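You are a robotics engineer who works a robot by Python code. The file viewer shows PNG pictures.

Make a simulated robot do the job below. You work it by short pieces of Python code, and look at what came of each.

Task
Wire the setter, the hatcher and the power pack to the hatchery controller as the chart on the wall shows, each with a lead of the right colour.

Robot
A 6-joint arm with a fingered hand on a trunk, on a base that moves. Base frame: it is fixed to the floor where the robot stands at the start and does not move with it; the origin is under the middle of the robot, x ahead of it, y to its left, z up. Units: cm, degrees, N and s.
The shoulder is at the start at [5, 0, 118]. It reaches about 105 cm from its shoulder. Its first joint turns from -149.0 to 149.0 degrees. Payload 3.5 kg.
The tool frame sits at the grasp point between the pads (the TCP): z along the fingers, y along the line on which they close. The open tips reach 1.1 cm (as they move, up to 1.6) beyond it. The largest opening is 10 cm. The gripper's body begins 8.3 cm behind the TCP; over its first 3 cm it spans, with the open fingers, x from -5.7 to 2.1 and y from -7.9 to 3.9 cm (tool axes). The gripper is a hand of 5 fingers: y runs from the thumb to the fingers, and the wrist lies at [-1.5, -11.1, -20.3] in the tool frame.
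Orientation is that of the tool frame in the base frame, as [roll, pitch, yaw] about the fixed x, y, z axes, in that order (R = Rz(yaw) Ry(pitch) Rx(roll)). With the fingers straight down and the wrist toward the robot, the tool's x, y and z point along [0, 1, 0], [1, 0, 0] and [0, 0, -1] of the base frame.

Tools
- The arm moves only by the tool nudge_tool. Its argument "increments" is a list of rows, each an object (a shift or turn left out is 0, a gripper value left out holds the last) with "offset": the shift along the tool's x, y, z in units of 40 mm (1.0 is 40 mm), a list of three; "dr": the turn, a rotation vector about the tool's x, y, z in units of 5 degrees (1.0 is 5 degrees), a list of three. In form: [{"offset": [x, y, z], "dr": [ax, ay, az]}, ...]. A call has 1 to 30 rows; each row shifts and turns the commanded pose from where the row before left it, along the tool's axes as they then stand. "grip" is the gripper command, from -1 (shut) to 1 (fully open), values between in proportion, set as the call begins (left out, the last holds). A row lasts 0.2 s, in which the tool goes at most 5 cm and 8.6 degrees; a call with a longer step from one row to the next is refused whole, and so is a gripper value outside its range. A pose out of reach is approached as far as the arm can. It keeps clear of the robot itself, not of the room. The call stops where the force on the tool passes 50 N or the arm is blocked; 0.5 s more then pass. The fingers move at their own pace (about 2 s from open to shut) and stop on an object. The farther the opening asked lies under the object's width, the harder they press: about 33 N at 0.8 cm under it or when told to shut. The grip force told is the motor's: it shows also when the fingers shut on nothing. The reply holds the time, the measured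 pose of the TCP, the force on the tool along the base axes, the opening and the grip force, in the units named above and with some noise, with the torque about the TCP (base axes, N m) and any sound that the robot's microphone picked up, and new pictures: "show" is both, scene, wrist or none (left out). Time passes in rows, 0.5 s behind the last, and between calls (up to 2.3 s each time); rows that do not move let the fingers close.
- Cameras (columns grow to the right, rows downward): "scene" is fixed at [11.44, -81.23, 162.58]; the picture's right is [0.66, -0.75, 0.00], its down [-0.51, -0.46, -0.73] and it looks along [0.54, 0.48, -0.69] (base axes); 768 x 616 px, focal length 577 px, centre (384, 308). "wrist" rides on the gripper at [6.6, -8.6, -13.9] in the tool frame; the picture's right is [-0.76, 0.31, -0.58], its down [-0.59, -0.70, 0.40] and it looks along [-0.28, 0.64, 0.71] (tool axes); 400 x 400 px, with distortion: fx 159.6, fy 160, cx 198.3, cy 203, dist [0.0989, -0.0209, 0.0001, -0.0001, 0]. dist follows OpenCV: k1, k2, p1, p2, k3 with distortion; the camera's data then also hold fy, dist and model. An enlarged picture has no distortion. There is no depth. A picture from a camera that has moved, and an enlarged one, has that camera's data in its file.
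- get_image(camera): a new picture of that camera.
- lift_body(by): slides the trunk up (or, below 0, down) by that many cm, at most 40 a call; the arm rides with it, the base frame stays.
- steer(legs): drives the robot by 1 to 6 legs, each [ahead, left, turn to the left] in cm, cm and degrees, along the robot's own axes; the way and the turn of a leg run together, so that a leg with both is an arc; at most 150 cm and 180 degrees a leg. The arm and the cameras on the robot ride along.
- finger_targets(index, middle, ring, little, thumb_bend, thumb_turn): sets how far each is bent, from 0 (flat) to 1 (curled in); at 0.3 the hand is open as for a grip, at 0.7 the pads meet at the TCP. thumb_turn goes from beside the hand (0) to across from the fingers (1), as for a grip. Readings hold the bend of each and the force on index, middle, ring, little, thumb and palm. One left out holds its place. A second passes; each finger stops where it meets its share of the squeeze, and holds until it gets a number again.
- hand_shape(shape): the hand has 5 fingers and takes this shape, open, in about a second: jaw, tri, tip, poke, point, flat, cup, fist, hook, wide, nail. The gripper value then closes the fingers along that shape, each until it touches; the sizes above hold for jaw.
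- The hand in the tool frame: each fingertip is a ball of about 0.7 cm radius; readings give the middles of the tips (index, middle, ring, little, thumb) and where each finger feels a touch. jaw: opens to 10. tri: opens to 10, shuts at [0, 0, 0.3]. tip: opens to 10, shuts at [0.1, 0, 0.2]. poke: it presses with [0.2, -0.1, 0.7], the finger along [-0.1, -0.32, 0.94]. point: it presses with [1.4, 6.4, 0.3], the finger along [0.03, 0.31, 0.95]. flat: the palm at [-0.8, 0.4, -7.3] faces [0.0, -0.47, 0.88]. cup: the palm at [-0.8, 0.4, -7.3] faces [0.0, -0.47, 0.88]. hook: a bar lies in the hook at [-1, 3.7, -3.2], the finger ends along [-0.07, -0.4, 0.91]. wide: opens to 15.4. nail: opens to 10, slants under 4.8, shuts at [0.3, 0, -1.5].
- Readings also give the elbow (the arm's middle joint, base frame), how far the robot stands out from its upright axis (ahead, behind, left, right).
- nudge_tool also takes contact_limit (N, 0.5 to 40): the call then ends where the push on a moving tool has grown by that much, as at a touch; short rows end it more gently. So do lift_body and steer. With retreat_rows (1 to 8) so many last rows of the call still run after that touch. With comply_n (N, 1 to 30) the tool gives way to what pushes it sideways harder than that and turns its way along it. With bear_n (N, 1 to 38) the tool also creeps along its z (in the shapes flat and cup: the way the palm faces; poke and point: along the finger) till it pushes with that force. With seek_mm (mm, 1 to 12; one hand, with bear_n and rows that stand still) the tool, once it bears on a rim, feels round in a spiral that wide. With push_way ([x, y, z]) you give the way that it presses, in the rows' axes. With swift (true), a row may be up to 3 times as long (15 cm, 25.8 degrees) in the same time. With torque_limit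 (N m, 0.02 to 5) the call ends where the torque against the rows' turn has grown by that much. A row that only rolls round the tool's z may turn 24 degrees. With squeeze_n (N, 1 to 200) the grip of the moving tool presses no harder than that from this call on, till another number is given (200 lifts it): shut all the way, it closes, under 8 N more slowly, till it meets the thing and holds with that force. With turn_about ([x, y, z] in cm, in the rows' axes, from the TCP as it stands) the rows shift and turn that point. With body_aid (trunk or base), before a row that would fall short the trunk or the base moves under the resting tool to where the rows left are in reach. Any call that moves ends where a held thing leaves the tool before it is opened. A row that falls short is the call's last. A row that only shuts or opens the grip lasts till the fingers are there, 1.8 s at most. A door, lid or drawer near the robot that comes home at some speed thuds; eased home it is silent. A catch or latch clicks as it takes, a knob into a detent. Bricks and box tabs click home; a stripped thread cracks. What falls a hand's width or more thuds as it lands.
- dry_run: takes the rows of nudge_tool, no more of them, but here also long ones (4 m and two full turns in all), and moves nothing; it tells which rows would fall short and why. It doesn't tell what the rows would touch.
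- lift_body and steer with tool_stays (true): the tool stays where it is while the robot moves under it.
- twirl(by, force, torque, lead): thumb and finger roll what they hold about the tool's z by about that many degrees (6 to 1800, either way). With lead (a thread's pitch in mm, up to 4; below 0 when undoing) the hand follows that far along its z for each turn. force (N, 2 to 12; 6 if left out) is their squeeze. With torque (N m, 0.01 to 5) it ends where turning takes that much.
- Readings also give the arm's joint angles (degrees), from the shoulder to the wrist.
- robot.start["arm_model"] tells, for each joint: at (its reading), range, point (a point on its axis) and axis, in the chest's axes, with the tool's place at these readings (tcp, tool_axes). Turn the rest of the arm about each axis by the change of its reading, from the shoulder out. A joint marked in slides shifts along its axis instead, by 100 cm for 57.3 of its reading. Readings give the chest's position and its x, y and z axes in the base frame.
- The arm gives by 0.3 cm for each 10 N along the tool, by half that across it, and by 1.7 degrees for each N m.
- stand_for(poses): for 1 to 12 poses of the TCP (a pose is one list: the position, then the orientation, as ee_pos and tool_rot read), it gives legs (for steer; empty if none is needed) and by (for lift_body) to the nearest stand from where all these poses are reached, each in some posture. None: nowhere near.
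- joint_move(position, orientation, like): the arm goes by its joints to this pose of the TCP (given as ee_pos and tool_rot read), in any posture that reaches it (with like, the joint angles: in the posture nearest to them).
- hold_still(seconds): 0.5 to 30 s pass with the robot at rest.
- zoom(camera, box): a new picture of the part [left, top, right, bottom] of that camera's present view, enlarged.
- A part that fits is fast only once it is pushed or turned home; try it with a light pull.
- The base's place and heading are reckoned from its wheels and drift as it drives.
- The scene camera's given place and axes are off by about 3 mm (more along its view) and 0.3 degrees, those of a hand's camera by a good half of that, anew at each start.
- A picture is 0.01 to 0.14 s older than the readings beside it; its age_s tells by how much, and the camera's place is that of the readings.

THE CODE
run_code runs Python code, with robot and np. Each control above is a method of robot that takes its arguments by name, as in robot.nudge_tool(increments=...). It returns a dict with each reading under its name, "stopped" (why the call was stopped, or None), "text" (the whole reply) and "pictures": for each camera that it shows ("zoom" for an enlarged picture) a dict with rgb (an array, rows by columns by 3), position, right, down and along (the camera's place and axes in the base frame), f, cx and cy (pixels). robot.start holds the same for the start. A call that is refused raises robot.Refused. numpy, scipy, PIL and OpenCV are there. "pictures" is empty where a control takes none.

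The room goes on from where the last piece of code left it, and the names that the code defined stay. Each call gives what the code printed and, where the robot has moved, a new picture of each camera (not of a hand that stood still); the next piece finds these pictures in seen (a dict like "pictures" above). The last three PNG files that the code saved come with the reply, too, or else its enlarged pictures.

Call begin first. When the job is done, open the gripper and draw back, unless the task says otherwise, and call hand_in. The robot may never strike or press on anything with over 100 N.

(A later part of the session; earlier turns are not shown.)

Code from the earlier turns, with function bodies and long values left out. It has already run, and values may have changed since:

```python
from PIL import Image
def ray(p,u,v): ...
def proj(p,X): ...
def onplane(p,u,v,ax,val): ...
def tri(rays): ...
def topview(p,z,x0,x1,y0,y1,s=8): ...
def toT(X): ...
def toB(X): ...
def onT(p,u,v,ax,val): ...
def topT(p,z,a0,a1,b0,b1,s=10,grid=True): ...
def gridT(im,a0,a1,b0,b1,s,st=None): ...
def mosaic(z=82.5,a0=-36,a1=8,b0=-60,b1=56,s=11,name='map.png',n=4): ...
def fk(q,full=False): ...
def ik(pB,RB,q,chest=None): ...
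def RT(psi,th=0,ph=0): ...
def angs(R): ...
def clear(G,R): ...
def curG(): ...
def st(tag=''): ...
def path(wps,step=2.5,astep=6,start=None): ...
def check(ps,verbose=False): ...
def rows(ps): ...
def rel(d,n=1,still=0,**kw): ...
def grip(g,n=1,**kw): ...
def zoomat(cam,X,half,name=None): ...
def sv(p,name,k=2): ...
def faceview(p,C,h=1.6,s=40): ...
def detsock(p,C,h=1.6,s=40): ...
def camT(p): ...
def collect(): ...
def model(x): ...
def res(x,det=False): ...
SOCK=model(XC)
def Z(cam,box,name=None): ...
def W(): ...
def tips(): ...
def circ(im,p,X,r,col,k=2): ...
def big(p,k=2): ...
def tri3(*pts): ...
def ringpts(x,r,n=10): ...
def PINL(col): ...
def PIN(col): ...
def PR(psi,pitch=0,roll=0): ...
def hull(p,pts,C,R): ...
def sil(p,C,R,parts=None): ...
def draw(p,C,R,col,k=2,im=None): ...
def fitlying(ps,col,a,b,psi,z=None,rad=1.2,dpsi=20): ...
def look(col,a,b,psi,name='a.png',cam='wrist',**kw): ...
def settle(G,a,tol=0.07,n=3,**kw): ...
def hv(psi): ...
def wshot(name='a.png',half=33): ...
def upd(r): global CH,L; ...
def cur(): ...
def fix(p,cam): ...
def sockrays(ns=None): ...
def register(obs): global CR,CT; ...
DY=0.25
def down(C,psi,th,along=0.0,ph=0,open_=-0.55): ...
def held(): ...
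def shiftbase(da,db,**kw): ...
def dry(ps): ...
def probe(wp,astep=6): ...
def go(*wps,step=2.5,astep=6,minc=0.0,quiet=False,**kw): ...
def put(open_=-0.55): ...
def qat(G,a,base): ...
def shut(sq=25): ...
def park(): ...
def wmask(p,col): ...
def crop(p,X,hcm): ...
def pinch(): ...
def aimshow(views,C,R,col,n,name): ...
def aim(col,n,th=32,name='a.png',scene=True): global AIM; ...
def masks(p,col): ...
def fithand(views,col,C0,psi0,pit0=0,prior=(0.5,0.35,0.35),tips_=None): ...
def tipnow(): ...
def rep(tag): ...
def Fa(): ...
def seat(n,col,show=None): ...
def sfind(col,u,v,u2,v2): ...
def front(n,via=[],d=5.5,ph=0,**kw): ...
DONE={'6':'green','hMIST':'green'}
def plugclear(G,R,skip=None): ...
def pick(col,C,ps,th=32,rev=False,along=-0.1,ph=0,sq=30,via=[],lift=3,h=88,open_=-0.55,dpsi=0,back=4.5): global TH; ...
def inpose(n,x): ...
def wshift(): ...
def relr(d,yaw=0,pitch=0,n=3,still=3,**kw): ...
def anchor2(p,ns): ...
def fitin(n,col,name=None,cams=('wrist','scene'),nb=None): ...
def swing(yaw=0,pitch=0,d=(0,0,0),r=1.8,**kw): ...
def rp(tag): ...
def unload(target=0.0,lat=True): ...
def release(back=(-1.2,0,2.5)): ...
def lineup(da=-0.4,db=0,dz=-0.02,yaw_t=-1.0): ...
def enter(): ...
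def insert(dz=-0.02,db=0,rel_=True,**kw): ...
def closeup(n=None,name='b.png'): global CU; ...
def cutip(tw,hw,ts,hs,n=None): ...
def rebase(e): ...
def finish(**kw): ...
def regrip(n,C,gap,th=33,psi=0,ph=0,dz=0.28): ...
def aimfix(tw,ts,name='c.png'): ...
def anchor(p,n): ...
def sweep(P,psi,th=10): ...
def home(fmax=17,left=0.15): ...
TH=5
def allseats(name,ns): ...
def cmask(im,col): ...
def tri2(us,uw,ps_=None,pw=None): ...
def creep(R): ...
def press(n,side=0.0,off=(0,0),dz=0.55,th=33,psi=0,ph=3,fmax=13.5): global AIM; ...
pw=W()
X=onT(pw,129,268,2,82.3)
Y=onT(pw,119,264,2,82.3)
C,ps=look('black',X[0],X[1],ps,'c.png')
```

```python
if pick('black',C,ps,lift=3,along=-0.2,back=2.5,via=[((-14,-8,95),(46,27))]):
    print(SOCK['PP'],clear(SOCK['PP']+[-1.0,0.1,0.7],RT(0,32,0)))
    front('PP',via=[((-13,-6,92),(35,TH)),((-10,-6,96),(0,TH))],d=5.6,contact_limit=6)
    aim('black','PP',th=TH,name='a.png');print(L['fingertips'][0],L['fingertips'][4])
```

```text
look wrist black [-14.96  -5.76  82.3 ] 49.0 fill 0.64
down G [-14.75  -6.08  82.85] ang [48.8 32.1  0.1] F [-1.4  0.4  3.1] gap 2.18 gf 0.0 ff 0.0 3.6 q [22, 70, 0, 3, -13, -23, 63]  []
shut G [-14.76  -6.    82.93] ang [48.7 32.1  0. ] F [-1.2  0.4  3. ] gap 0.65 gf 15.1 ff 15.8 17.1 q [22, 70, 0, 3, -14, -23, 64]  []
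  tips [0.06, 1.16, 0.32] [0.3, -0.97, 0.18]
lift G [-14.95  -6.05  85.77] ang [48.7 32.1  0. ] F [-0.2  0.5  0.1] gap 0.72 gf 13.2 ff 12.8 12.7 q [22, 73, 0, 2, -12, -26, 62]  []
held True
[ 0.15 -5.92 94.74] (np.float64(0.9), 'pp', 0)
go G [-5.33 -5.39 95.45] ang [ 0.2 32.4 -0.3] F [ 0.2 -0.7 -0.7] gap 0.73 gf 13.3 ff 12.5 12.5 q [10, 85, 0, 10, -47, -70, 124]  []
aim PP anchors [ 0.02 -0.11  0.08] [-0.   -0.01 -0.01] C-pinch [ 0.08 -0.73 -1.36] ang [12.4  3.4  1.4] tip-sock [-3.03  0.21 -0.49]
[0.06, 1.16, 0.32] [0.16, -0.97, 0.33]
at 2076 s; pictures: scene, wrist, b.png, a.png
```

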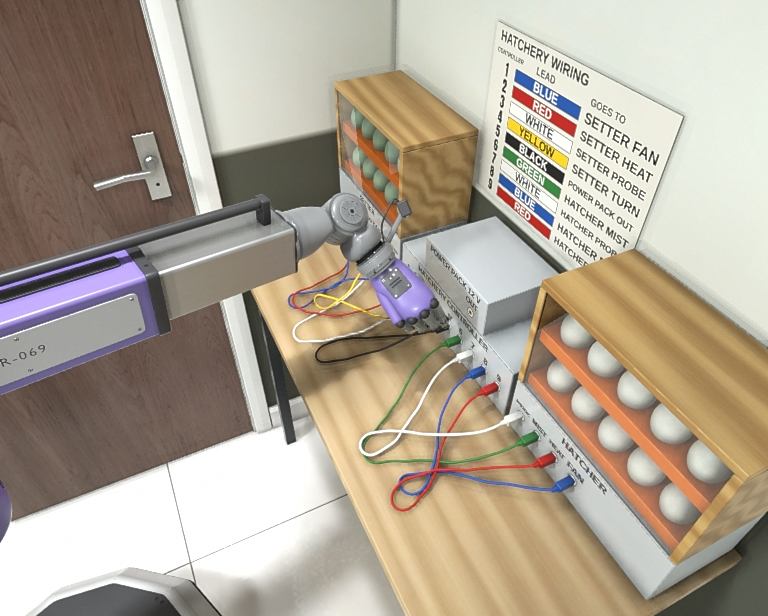

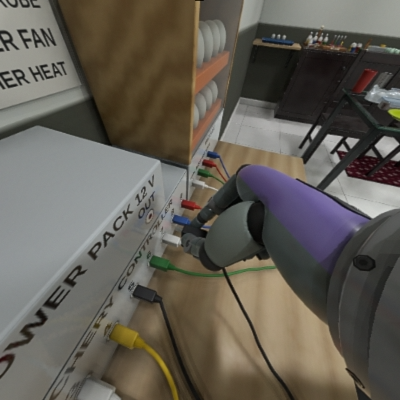

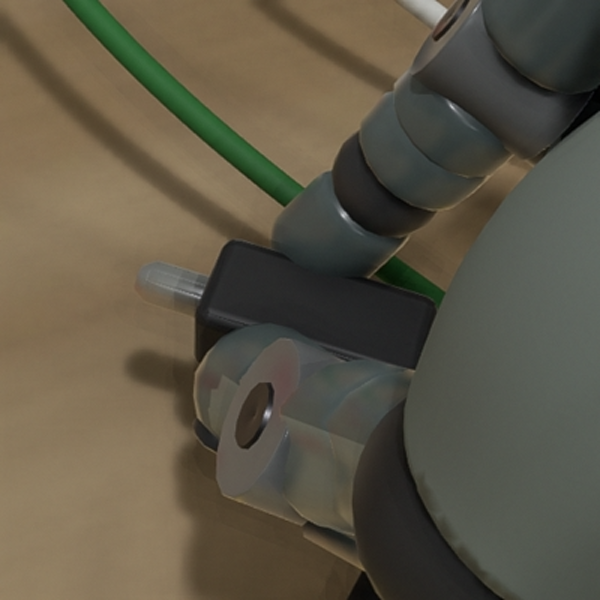

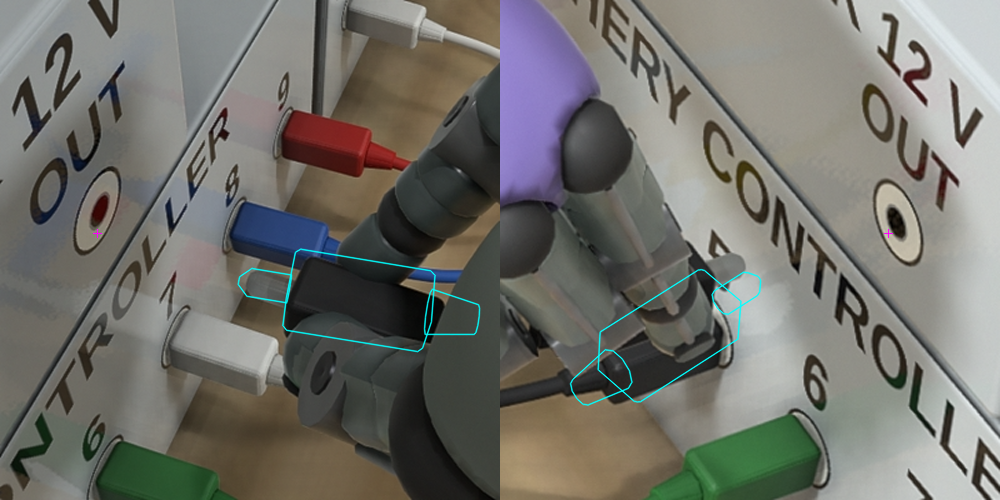

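```python
go(((-10,-5,94),(10,TH)),((-11.5,-3.8,88),(35,TH)),((-11.5,-3.8,84.0),(35,TH)),step=1.0,astep=4,contact_limit=5)
put()
go(((-14.5,-6,89),(35,30)),quiet=True)
C,ps=look('black',-11.7,-3.9,35,'c.png');sv(W(),'w.png',2)
```

```text
go G [-11.58  -4.01  84.16] ang [34.7 31.7  0.2] F [-0.4 -0.6 -0.6] gap 0.75 gf 13.2 ff 12.7 12.7 q [15, 72, 0, 5, -37, -35, 98]  []
put G [-11.64  -3.84  83.12] ang [34.7 31.7  0.2] F [-1.3 -0.5  2. ] gap 0.42 gf 28.5 ff 27.8 29.7 q [15, 71, 0, 5, -38, -34, 99] STOP stopped in row 14: the force on the tool changed by as much as was asked; the commanded pose now lies on the row's line, as far along as the tool got []
up G [-11.56  -3.64  86.54] ang [34.7 31.6  0.2] F [ 0.1  0.4 -0.2] gap 2.59 gf 0.0 ff 0.1 0.0 q [15, 75, 0, 4, -35, -37, 96]  []
look wrist black [-11.52  -4.3   82.3 ] 59.2 fill 0.92
at 2090 s; pictures: scene, wrist, c.png, w.png
```

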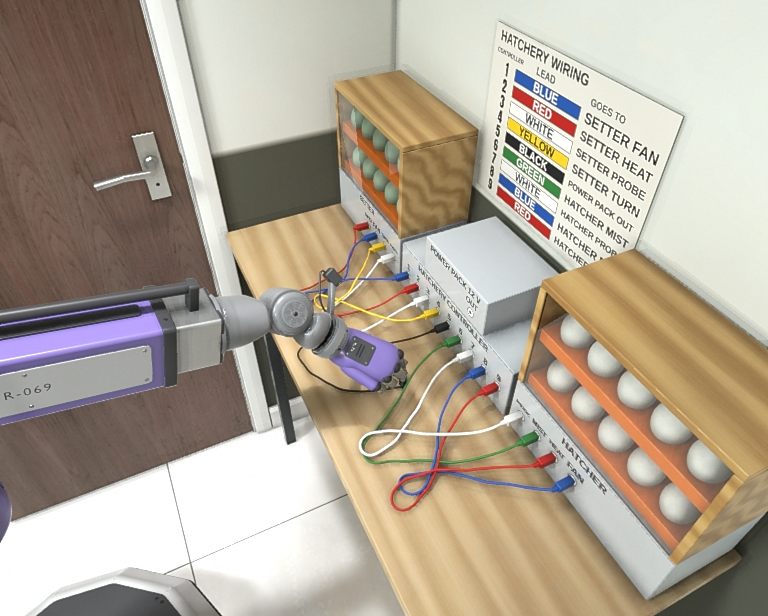

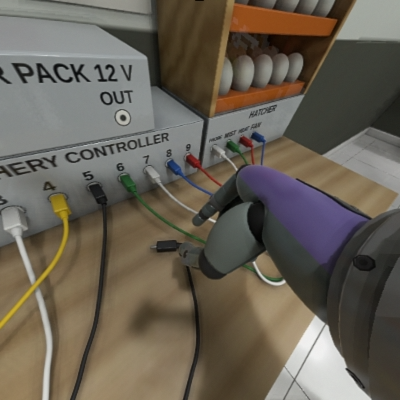

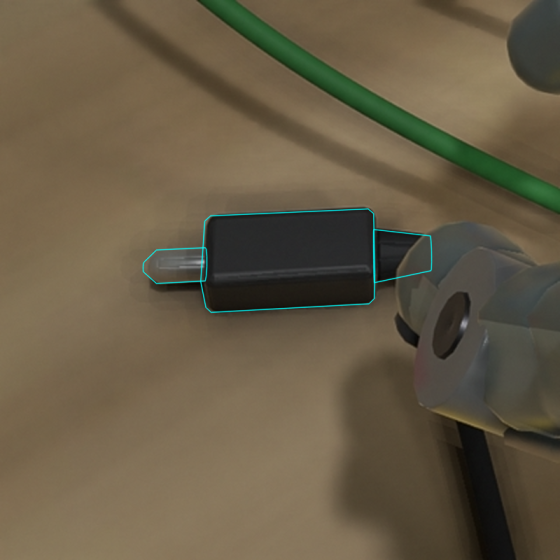

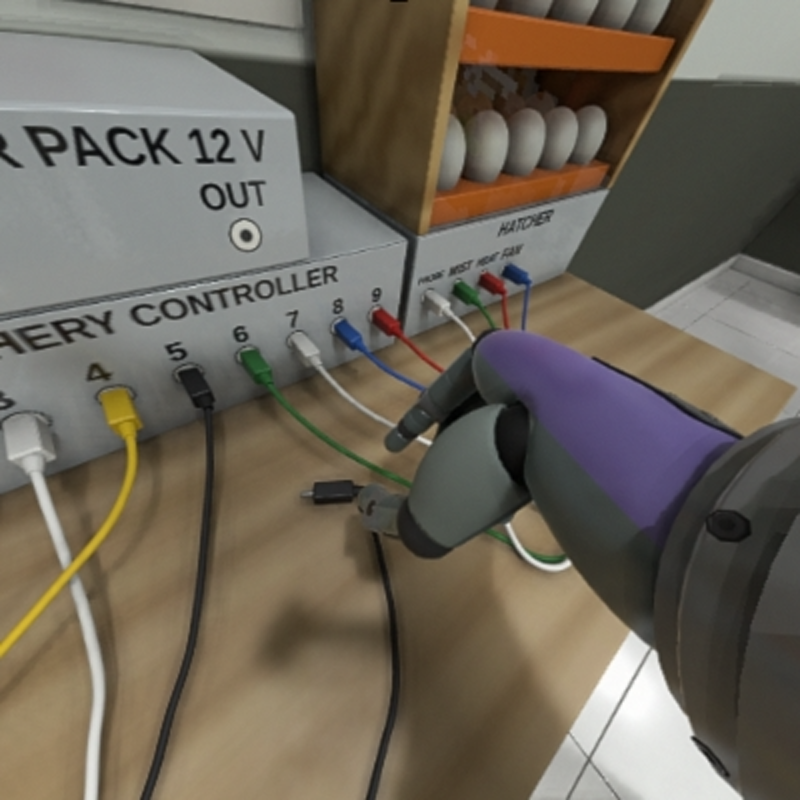

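```python
pick('black',C,ps,lift=3,along=-0.35,back=4.2)
```

```text
look wrist black [-11.6   -4.61  82.3 ] 58.9 fill 0.96
down G [-11.41  -5.19  83.1 ] ang [58.9 32.   0.2] F [1.2 1.3 2.2] gap 2.21 gf 0.1 ff 0.0 0.0 q [24, 71, 0, 5, 9, -24, 34] STOP stopped in row 11: the force on the tool changed by as much as was asked; the commanded pose now lies on the row's line, as far along as the tool got []
shut G [-11.47  -5.16  83.09] ang [58.9 32.   0.2] F [ 0.5 -0.1  1. ] gap 1.17 gf 30.2 ff 27.1 27.3 q [24, 71, 0, 5, 9, -24, 34]  []
  tips [0.1, 1.76, 0.46] [0.19, -0.34, 0.19]
lift G [-11.47  -4.87  86.02] ang [59.  31.9  0.3] F [0.4 0.1 0. ] gap 1.06 gf 30.0 ff 26.6 26.4 q [24, 74, 0, 4, 8, -27, 36]  []
held False
at 2103 s; pictures: scene, wrist, a.png, b.png
```

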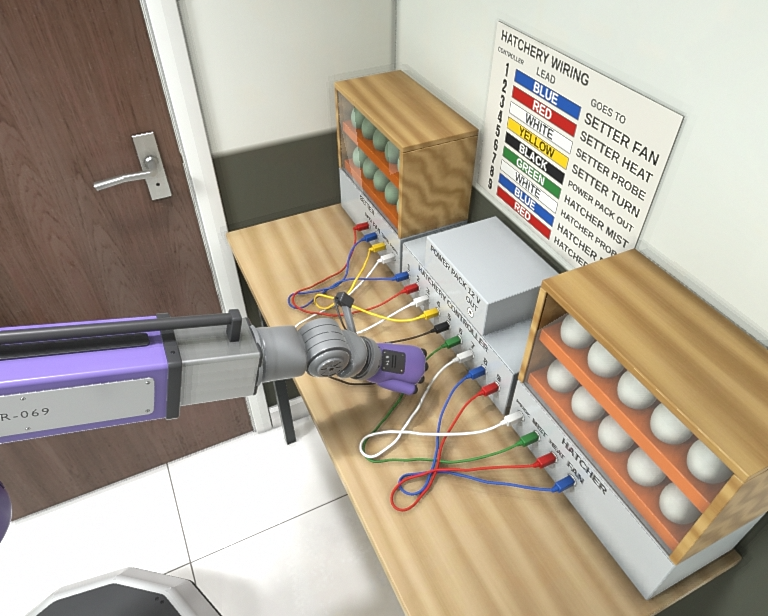

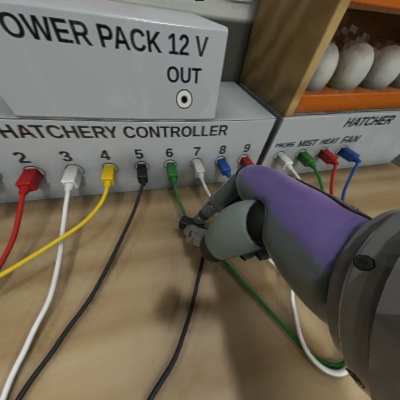

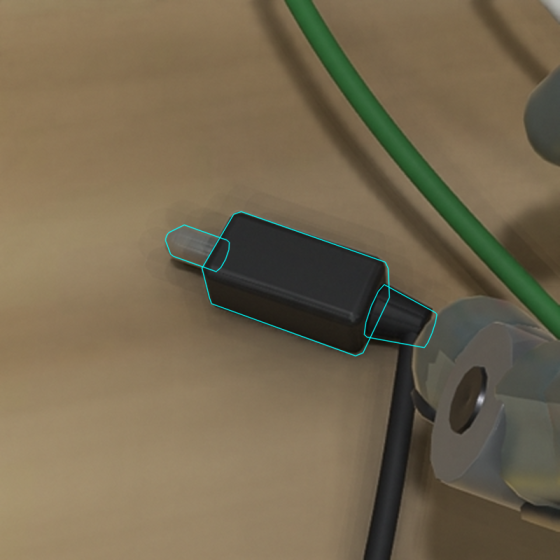

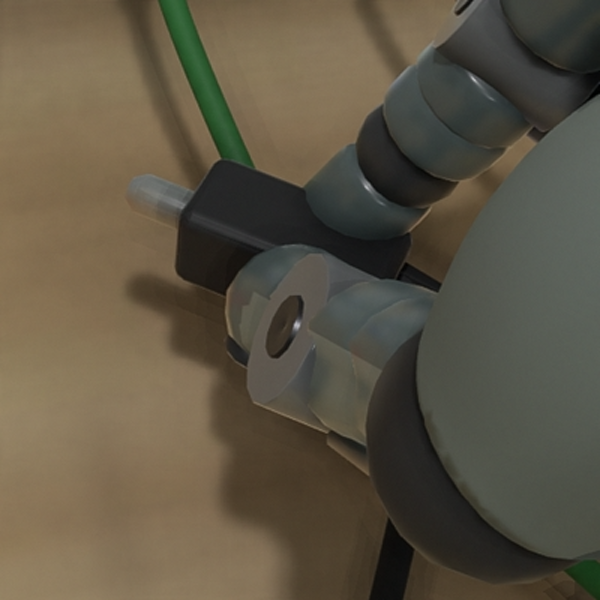

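```python
go(((-13.5,-3.3,86),(30,TH)),((-13.5,-3.3,84.0),(30,TH)),step=0.8,astep=4,contact_limit=5)
put()
go(((-16.5,-5,88.5),(25,28)),quiet=True)
C,ps=look('black',-13.3,-3.5,30,'c.png');sv(W(),'w.png',2);print(DY)
```

```text
go G [-13.55  -3.48  84.02] ang [29.9 32.1 -0.2] F [-0.1  0.2 -0.2] gap 1.11 gf 29.8 ff 28.0 27.7 q [13, 72, 0, 4, -43, -38, 108]  []
put G [-13.5   -3.39  83.06] ang [29.9 32.2 -0.2] F [ 0.1 -0.6  1.9] gap 1.1 gf 29.9 ff 26.9 27.1 q [13, 71, 0, 4, -44, -37, 109] STOP stopped in row 14: the force on the tool changed by as much as was asked; the commanded pose now lies on the row's line, as far along as the tool got []
up G [-13.66  -3.45  86.3 ] ang [29.9 32.1 -0.2] F [-0.6  0.2  0.4] gap 2.28 gf 0.0 ff 0.0 0.0 q [13, 74, 0, 4, -41, -40, 105]  []
look wrist black [-11.25  -5.62  82.3 ] 2.3 fill 0.96
0.25
at 2114 s; pictures: scene, wrist, c.png, w.png
```

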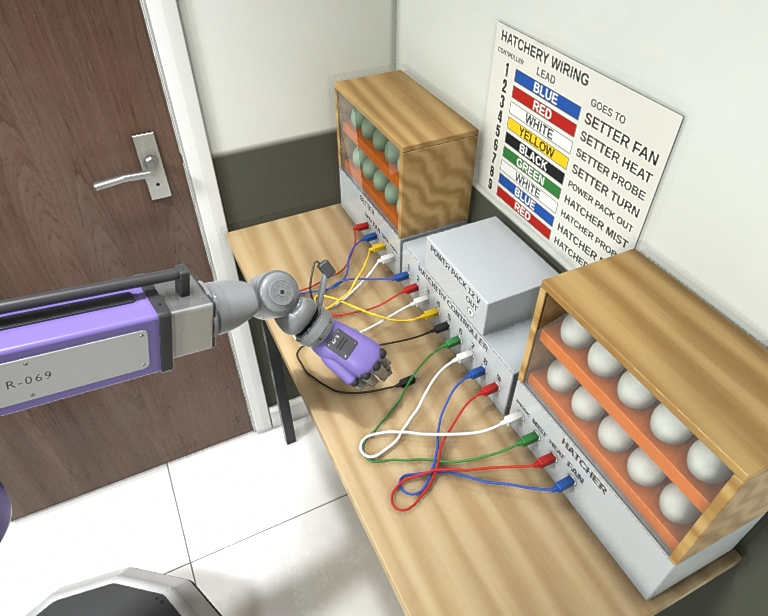

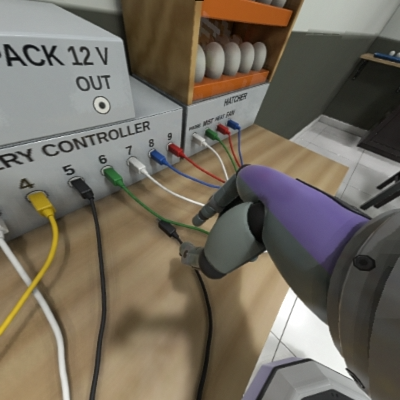

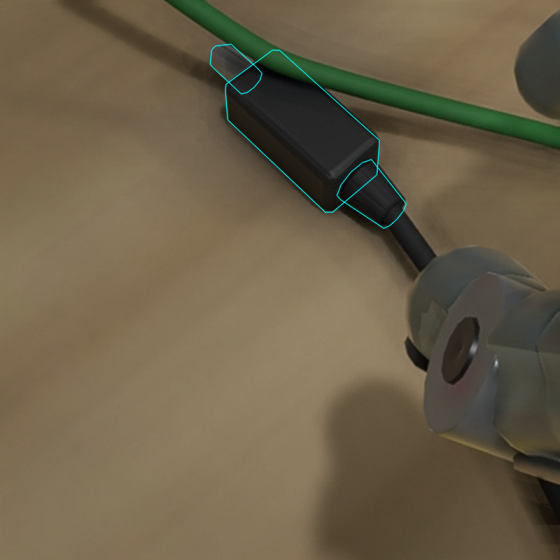

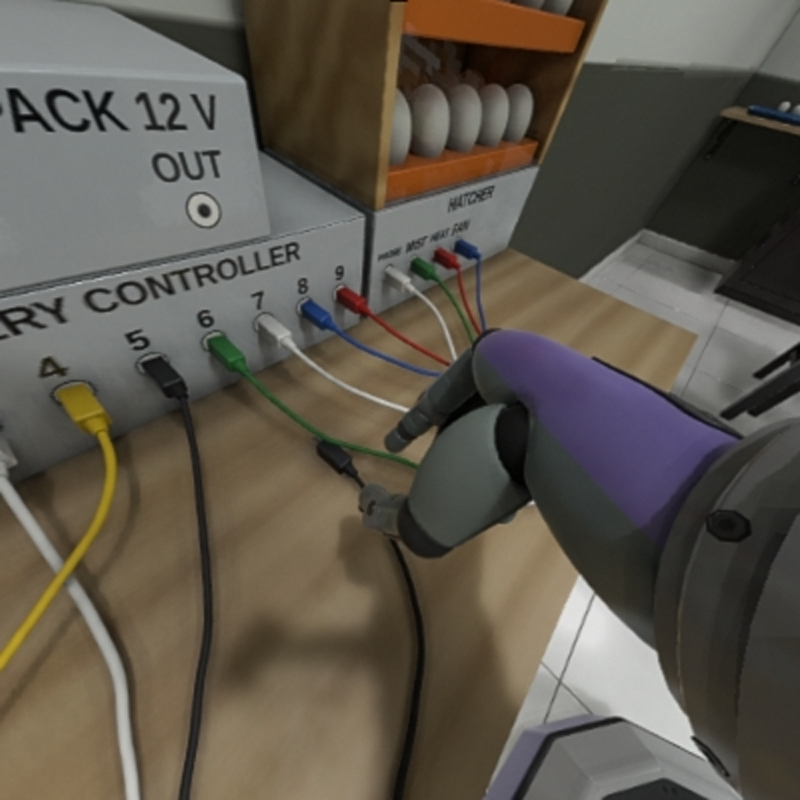

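```python
go(((-16,-7,89),(50,22)),quiet=True)
C,ps=look('black',-11.25,-5.6,2,'c.png')
p=zoomat('wrist',C,70); Image.fromarray(topT(p,82.5,-20,-4,-13,3,40)).save('b.png')
p=zoomat('scene',C,50); Image.fromarray(topT(p,82.5,-20,-4,-13,3,40)).save('a.png')
```

```text
look wrist black [-11.43  -5.55  82.3 ] 1.9 fill 0.92
at 2115 s; pictures: scene, wrist, c.png, b.png, a.png
```

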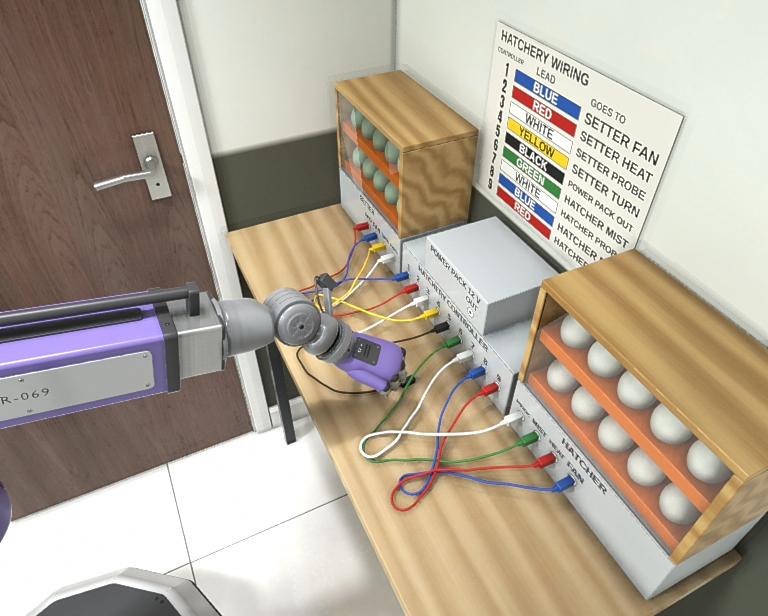

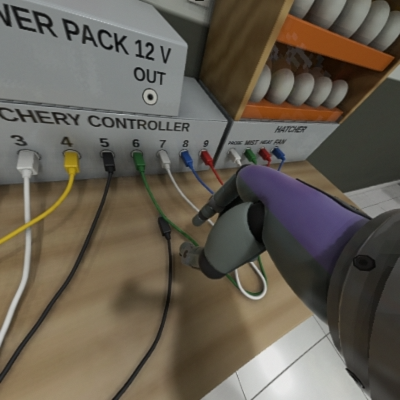

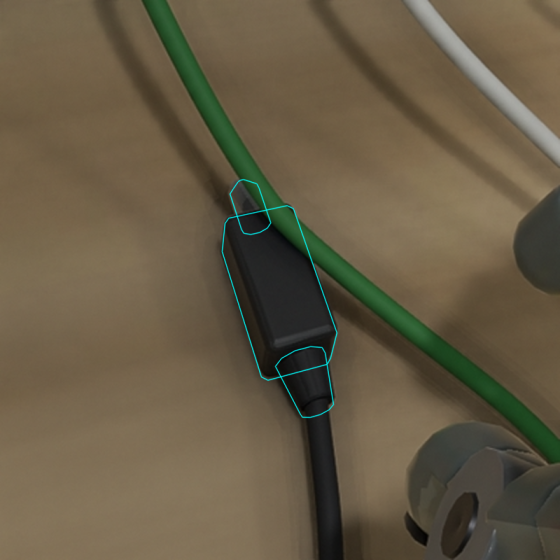

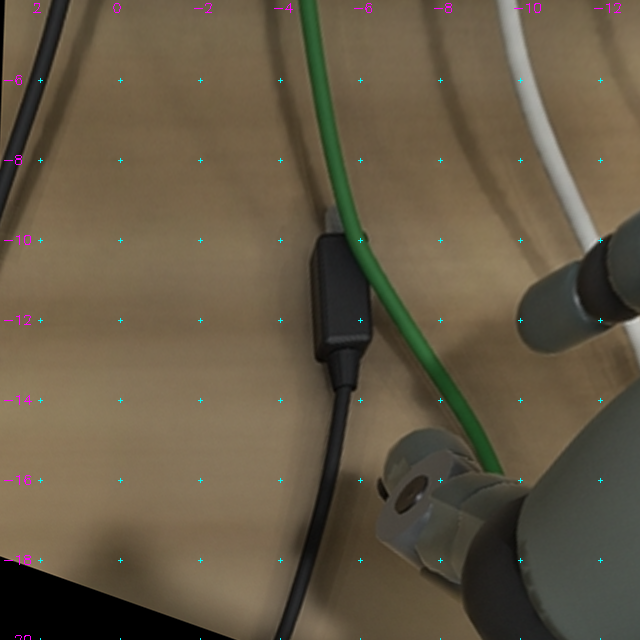

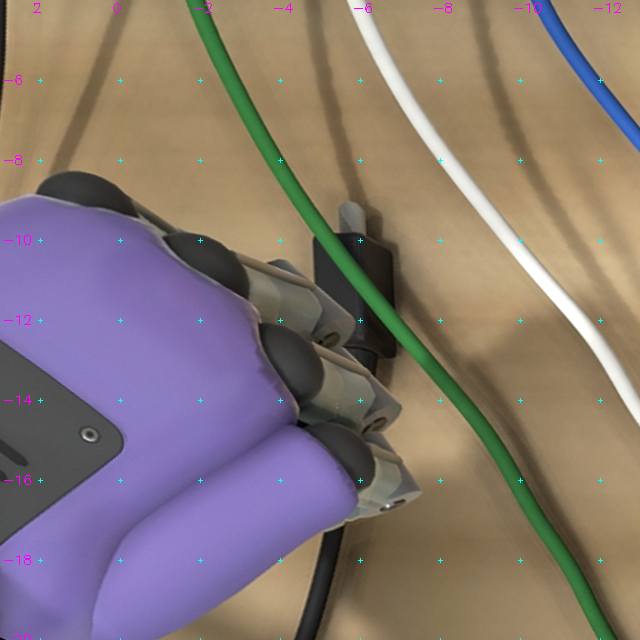

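```python
Bt=np.array([-13.5,-5.55,82.3])
go(((-14,-6,88),(5,12)),quiet=True)
down(Bt,0,10,along=0,open_=-0.7)
grip(-1,n=4,squeeze_n=10);st('pinch');print(L['fingertips'][0],L['fingertips'][4]);wshot('a.png')
rel((0,0,0.15));rel((-3.3,1.6,0),n=12,contact_limit=5);st('slid');wshot('b.png')
```

```text
down G [-13.53  -5.83  82.94] ang [-0.3 10.1  0. ] F [0.2 0.8 0.5] gap 1.47 gf 0.1 ff 0.0 0.2 q [10, 77, 0, 10, -39, -80, 115] STOP stopped in row 10: the force on the tool changed by as much as was asked; the commanded pose now lies on the row's line, as far along as the tool got []
pinch G [-13.54  -5.82  82.97] ang [-0.2 10.3  0. ] F [-0.2  0.3  1. ] gap 0.08 gf 4.4 ff 3.1 3.1 q [10, 77, 0, 10, -39, -80, 115]  []
[0.06, 1.26, 0.27] [0.22, -0.34, 0.27]
slid G [-16.76  -4.16  82.94] ang [-0.3 10.3  0. ] F [ 1.1 -0.2  0.8] gap 0.07 gf 4.7 ff 2.9 2.2 q [8, 76, 0, 9, -39, -80, 117]  []
at 2131 s; pictures: scene, wrist, a.png, b.png
```

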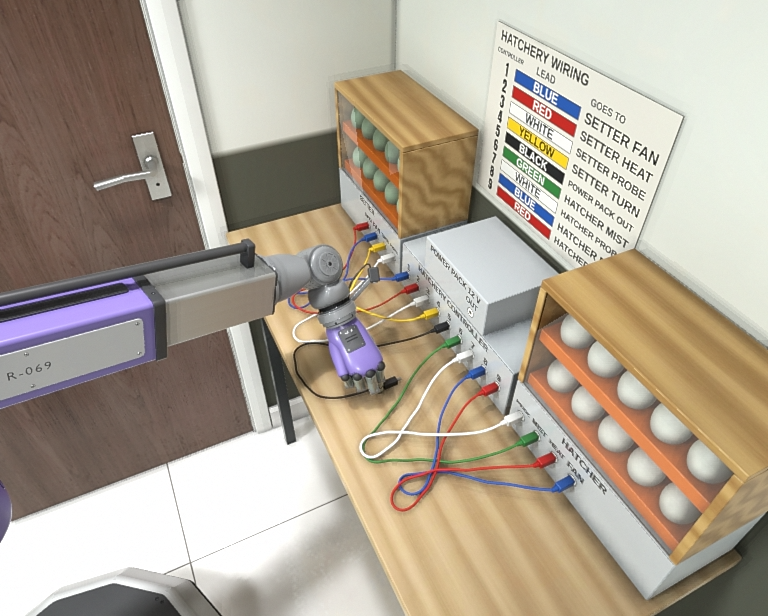

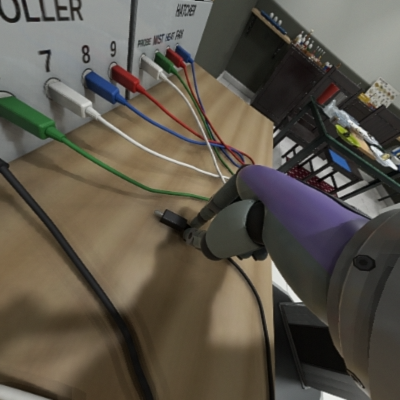

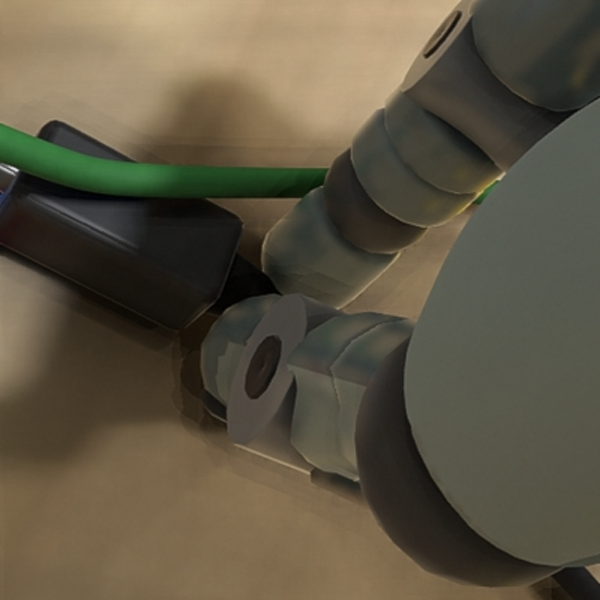

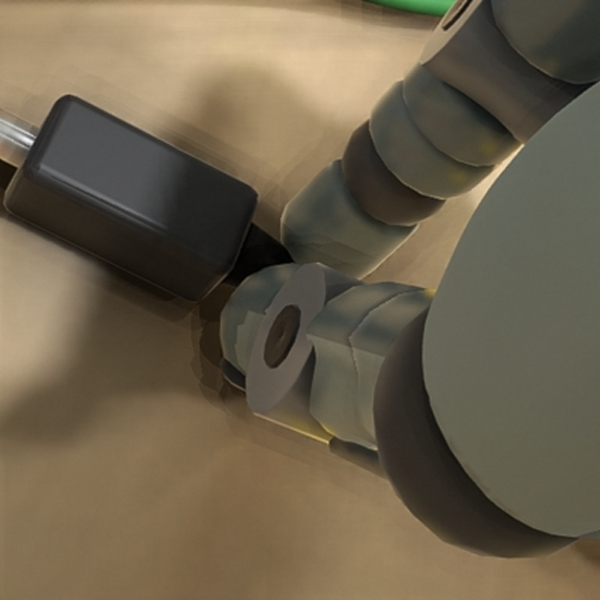

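```python
upd(robot.hold_still(seconds=3));grip(-0.7,n=4);rel((0,0,4.5),n=6)
go(((-18.5,-4,88.3),(0,28)),quiet=True)
C,ps=look('black',-14.6,-4.3,0,'c.png')
Cs,pss=look('black',C[0],C[1],ps,'a.png',cam='scene')
```

```text
look wrist black [-12.54  -6.35  82.3 ] -0.5 fill 0.98
look scene black [-12.67  -6.57  82.3 ] -0.7 fill 0.84
at 2143 s; pictures: scene, wrist, c.png, a.png
```

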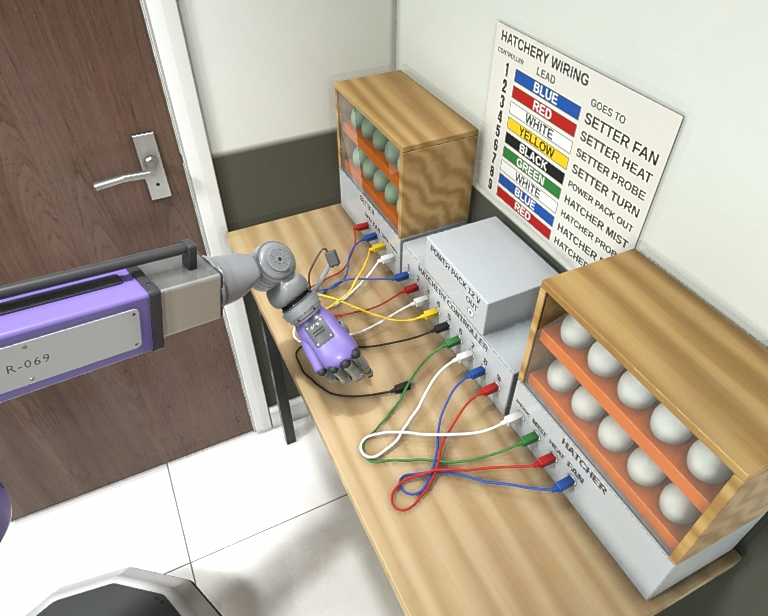

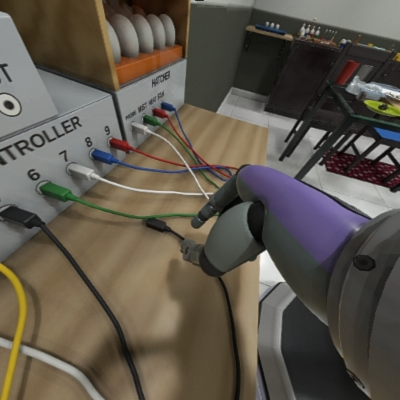

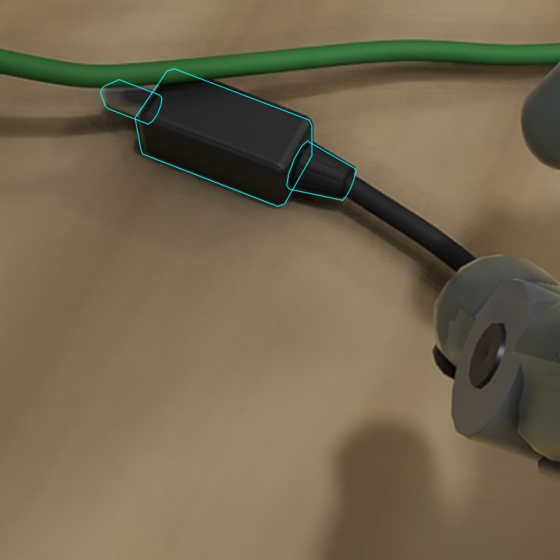

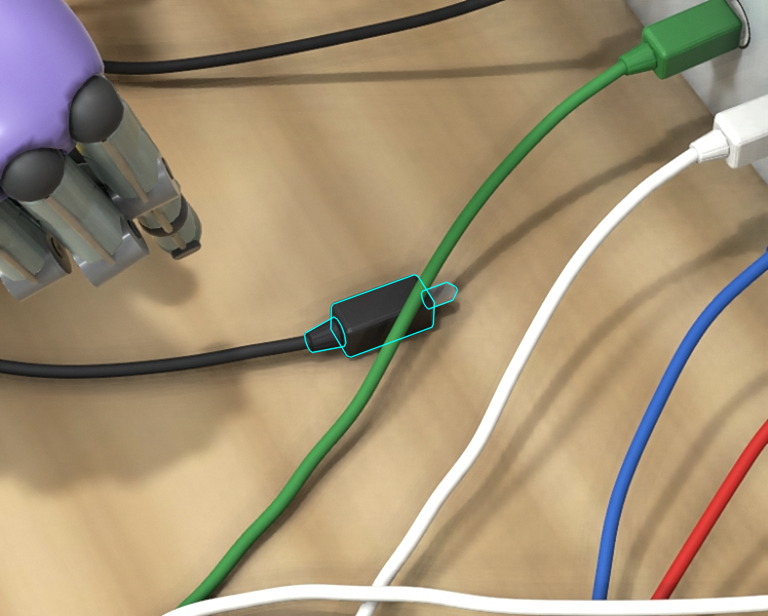

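```python
Bt=np.array([C[0]-2.05,C[1]+0.1,82.3])
go(((-15.5,-6.4,87.5),(0,14)),quiet=True)
down(Bt,0,10,along=0,open_=-0.7)
grip(-1,n=4,squeeze_n=12);st('pinch');print(L['fingertips'][0],L['fingertips'][4]);wshot('a.png')
rel((0,0,0.15));z=curG()[0][2]
go(((-16.3,-6.3,z),(12,10)),((-16.3,-7.2,z),(62,10)),step=0.4,astep=3,contact_limit=5)
upd(robot.hold_still(seconds=2));wshot('b.png')
grip(-0.7,n=4);rel((0,0,4.5),n=6)
go(((-17.3,-9,88.5),(58,22)),quiet=True)
C,ps=look('black',-15.2,-5.3,60,'c.png')
```

```text
down G [-14.57  -6.5   83.01] ang [-0.3 10.2 -0.2] F [-0.   0.1  0.7] gap 2.12 gf 0.0 ff 0.1 1.0 q [10, 77, 0, 10, -39, -79, 115] STOP stopped in row 10: the force on the tool changed by as much as was asked; the commanded pose now lies on the row's line, as far along as the tool got []
pinch G [-14.55  -6.44  82.97] ang [-0.3 10.3 -0.2] F [0.  0.3 1.3] gap 1.25 gf 4.3 ff 1.6 1.5 q [10, 76, 0, 10, -39, -79, 115]  []
[0.16, 1.3, 0.27] [0.25, -0.4, 0.25]
go G [-15.2   -6.27  83.07] ang [ 4.7 10.  -0.2] F [-0.1 -0.9 -1.4] gap 0.94 gf 0.1 ff 0.1 0.1 q [10, 76, 0, 9, -40, -76, 111] STOP stopped in row 4: the held thing left the tool; the commanded pose is now the measured one []
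look wrist black [-12.33  -7.12  82.3 ] -4.0 fill 0.81
at 2163 s; pictures: scene, wrist, a.png, b.png, c.png
```

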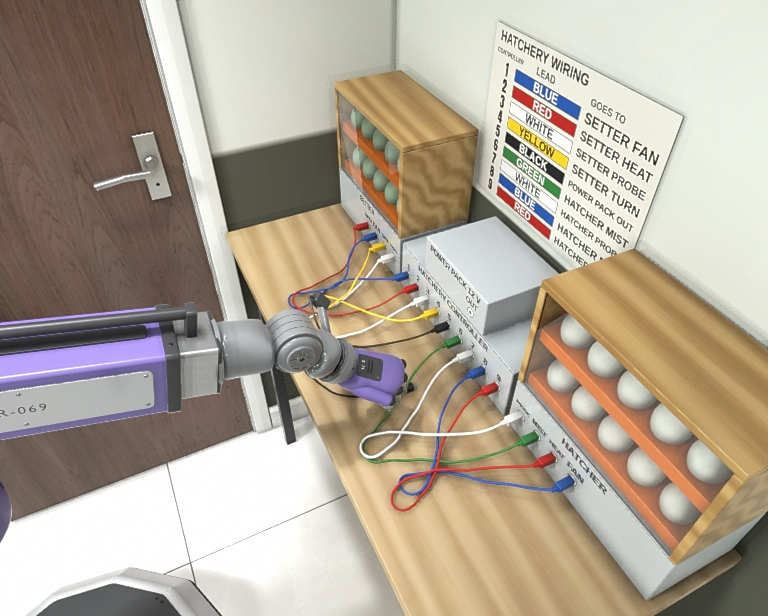

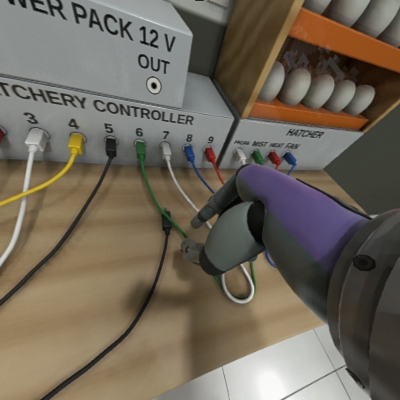

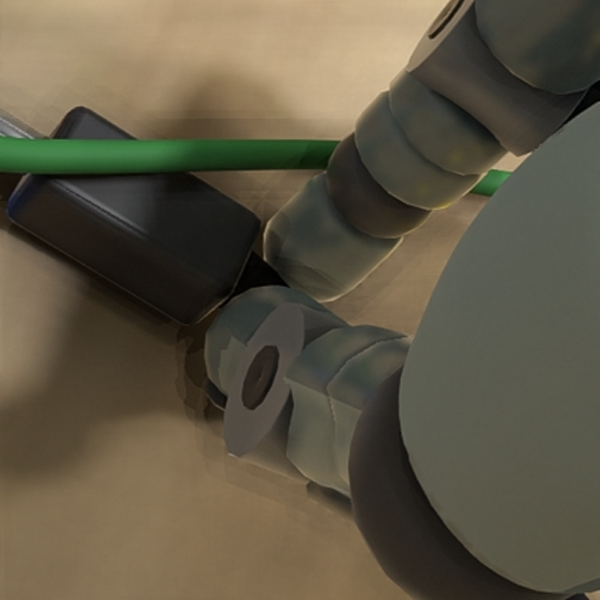

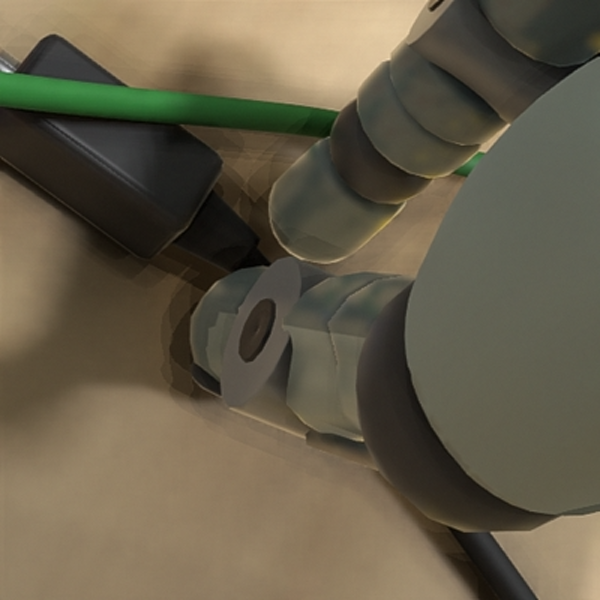

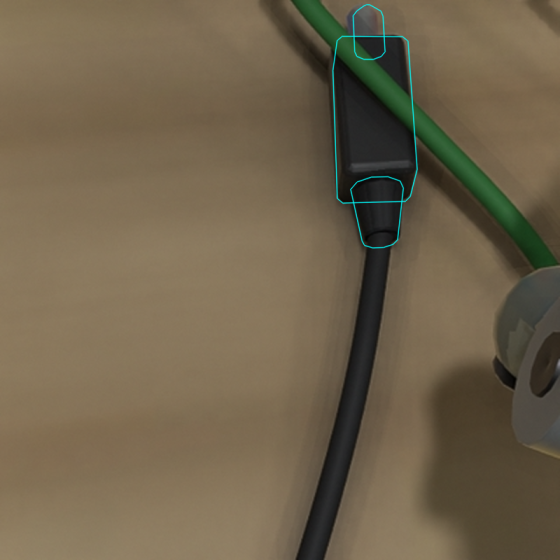

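```python
go(((-18,-12,97),(55,18)),((-20,-40,98),(60,15)),quiet=True)
m=topT(Z('scene',[270,280,480,450]),82.1,-36,2,-18,20,22);Image.fromarray(m).save('map.png')
Z('scene',[270,300,440,430],'a.png')
```

```text
at 2167 s; pictures: scene, wrist, map.png, a.png
```

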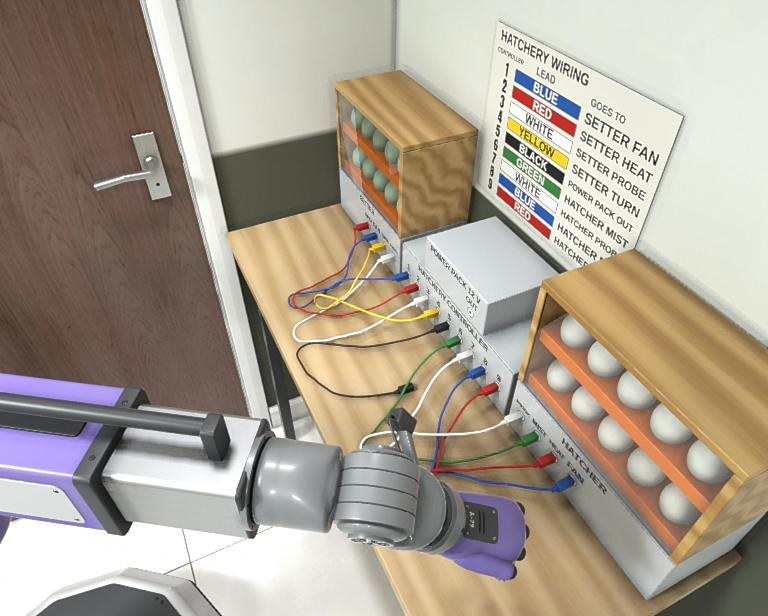

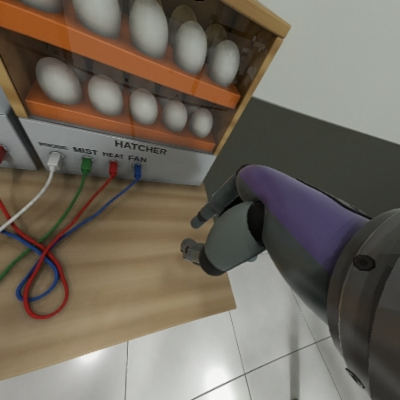

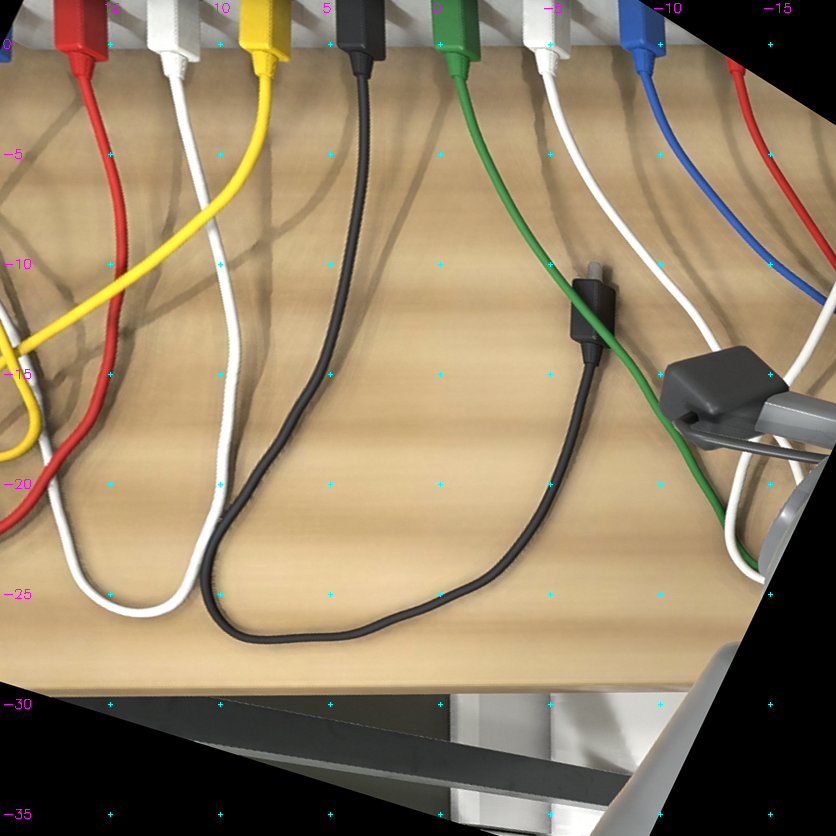

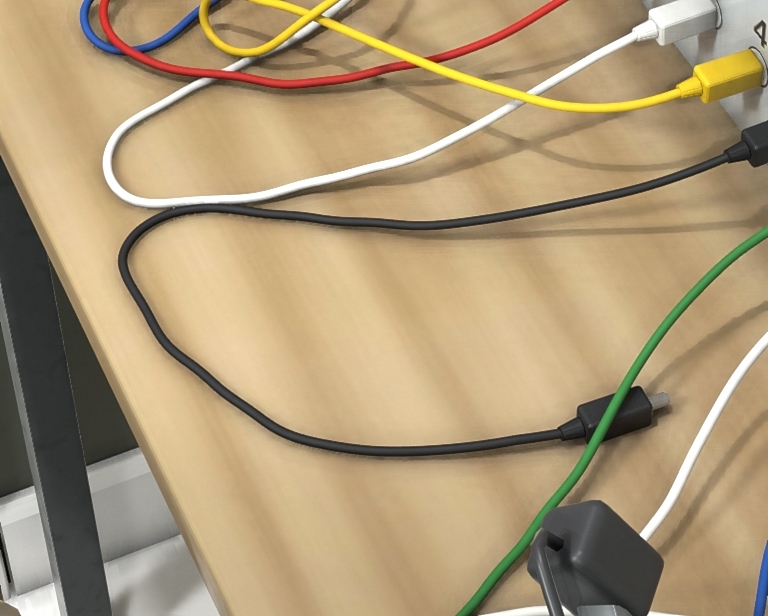

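```python
go(((-17,-15,97),(35,20)),((-16.5,-6.5,88.5),(-4,30)),quiet=True)
C,ps=look('black',-12.33,-7.12,-4,'c.png')
down(np.array([C[0]-4.2,C[1]+0.6,82.3]),ps,32,along=0,open_=-0.53)
rel((0,0,0.14));z=curG()[0][2];wshot('a.png')
Gt=C+hv(ps)*(-0.25)+hv(ps-90)*DY
go(((C[0]-2.4,Gt[1]+0.15,z),(ps,32)),step=0.3,contact_limit=4)
wshot('b.png')
```

```text
look wrist black [-12.43  -6.85  82.3 ] -1.8 fill 0.88
down G [-16.8   -6.54  83.08] ang [-1.5 31.9 -0. ] F [-0.4  0.8  3.6] gap 2.18 gf 0.0 ff 0.1 2.6 q [8, 71, 0, 5, -51, -64, 138] STOP stopped in row 11: the force on the tool changed by as much as was asked; the commanded pose now lies on the row's line, as far along as the tool got []
go G [-14.7   -6.88  83.14] ang [-2.1 31.9 -0.3] F [ 0.1 -0.5 -0.2] gap 2.27 gf 0.0 ff 0.0 0.1 q [9, 72, 0, 6, -51, -64, 137]  []
at 2179 s; pictures: scene, wrist, c.png, a.png, b.png
```

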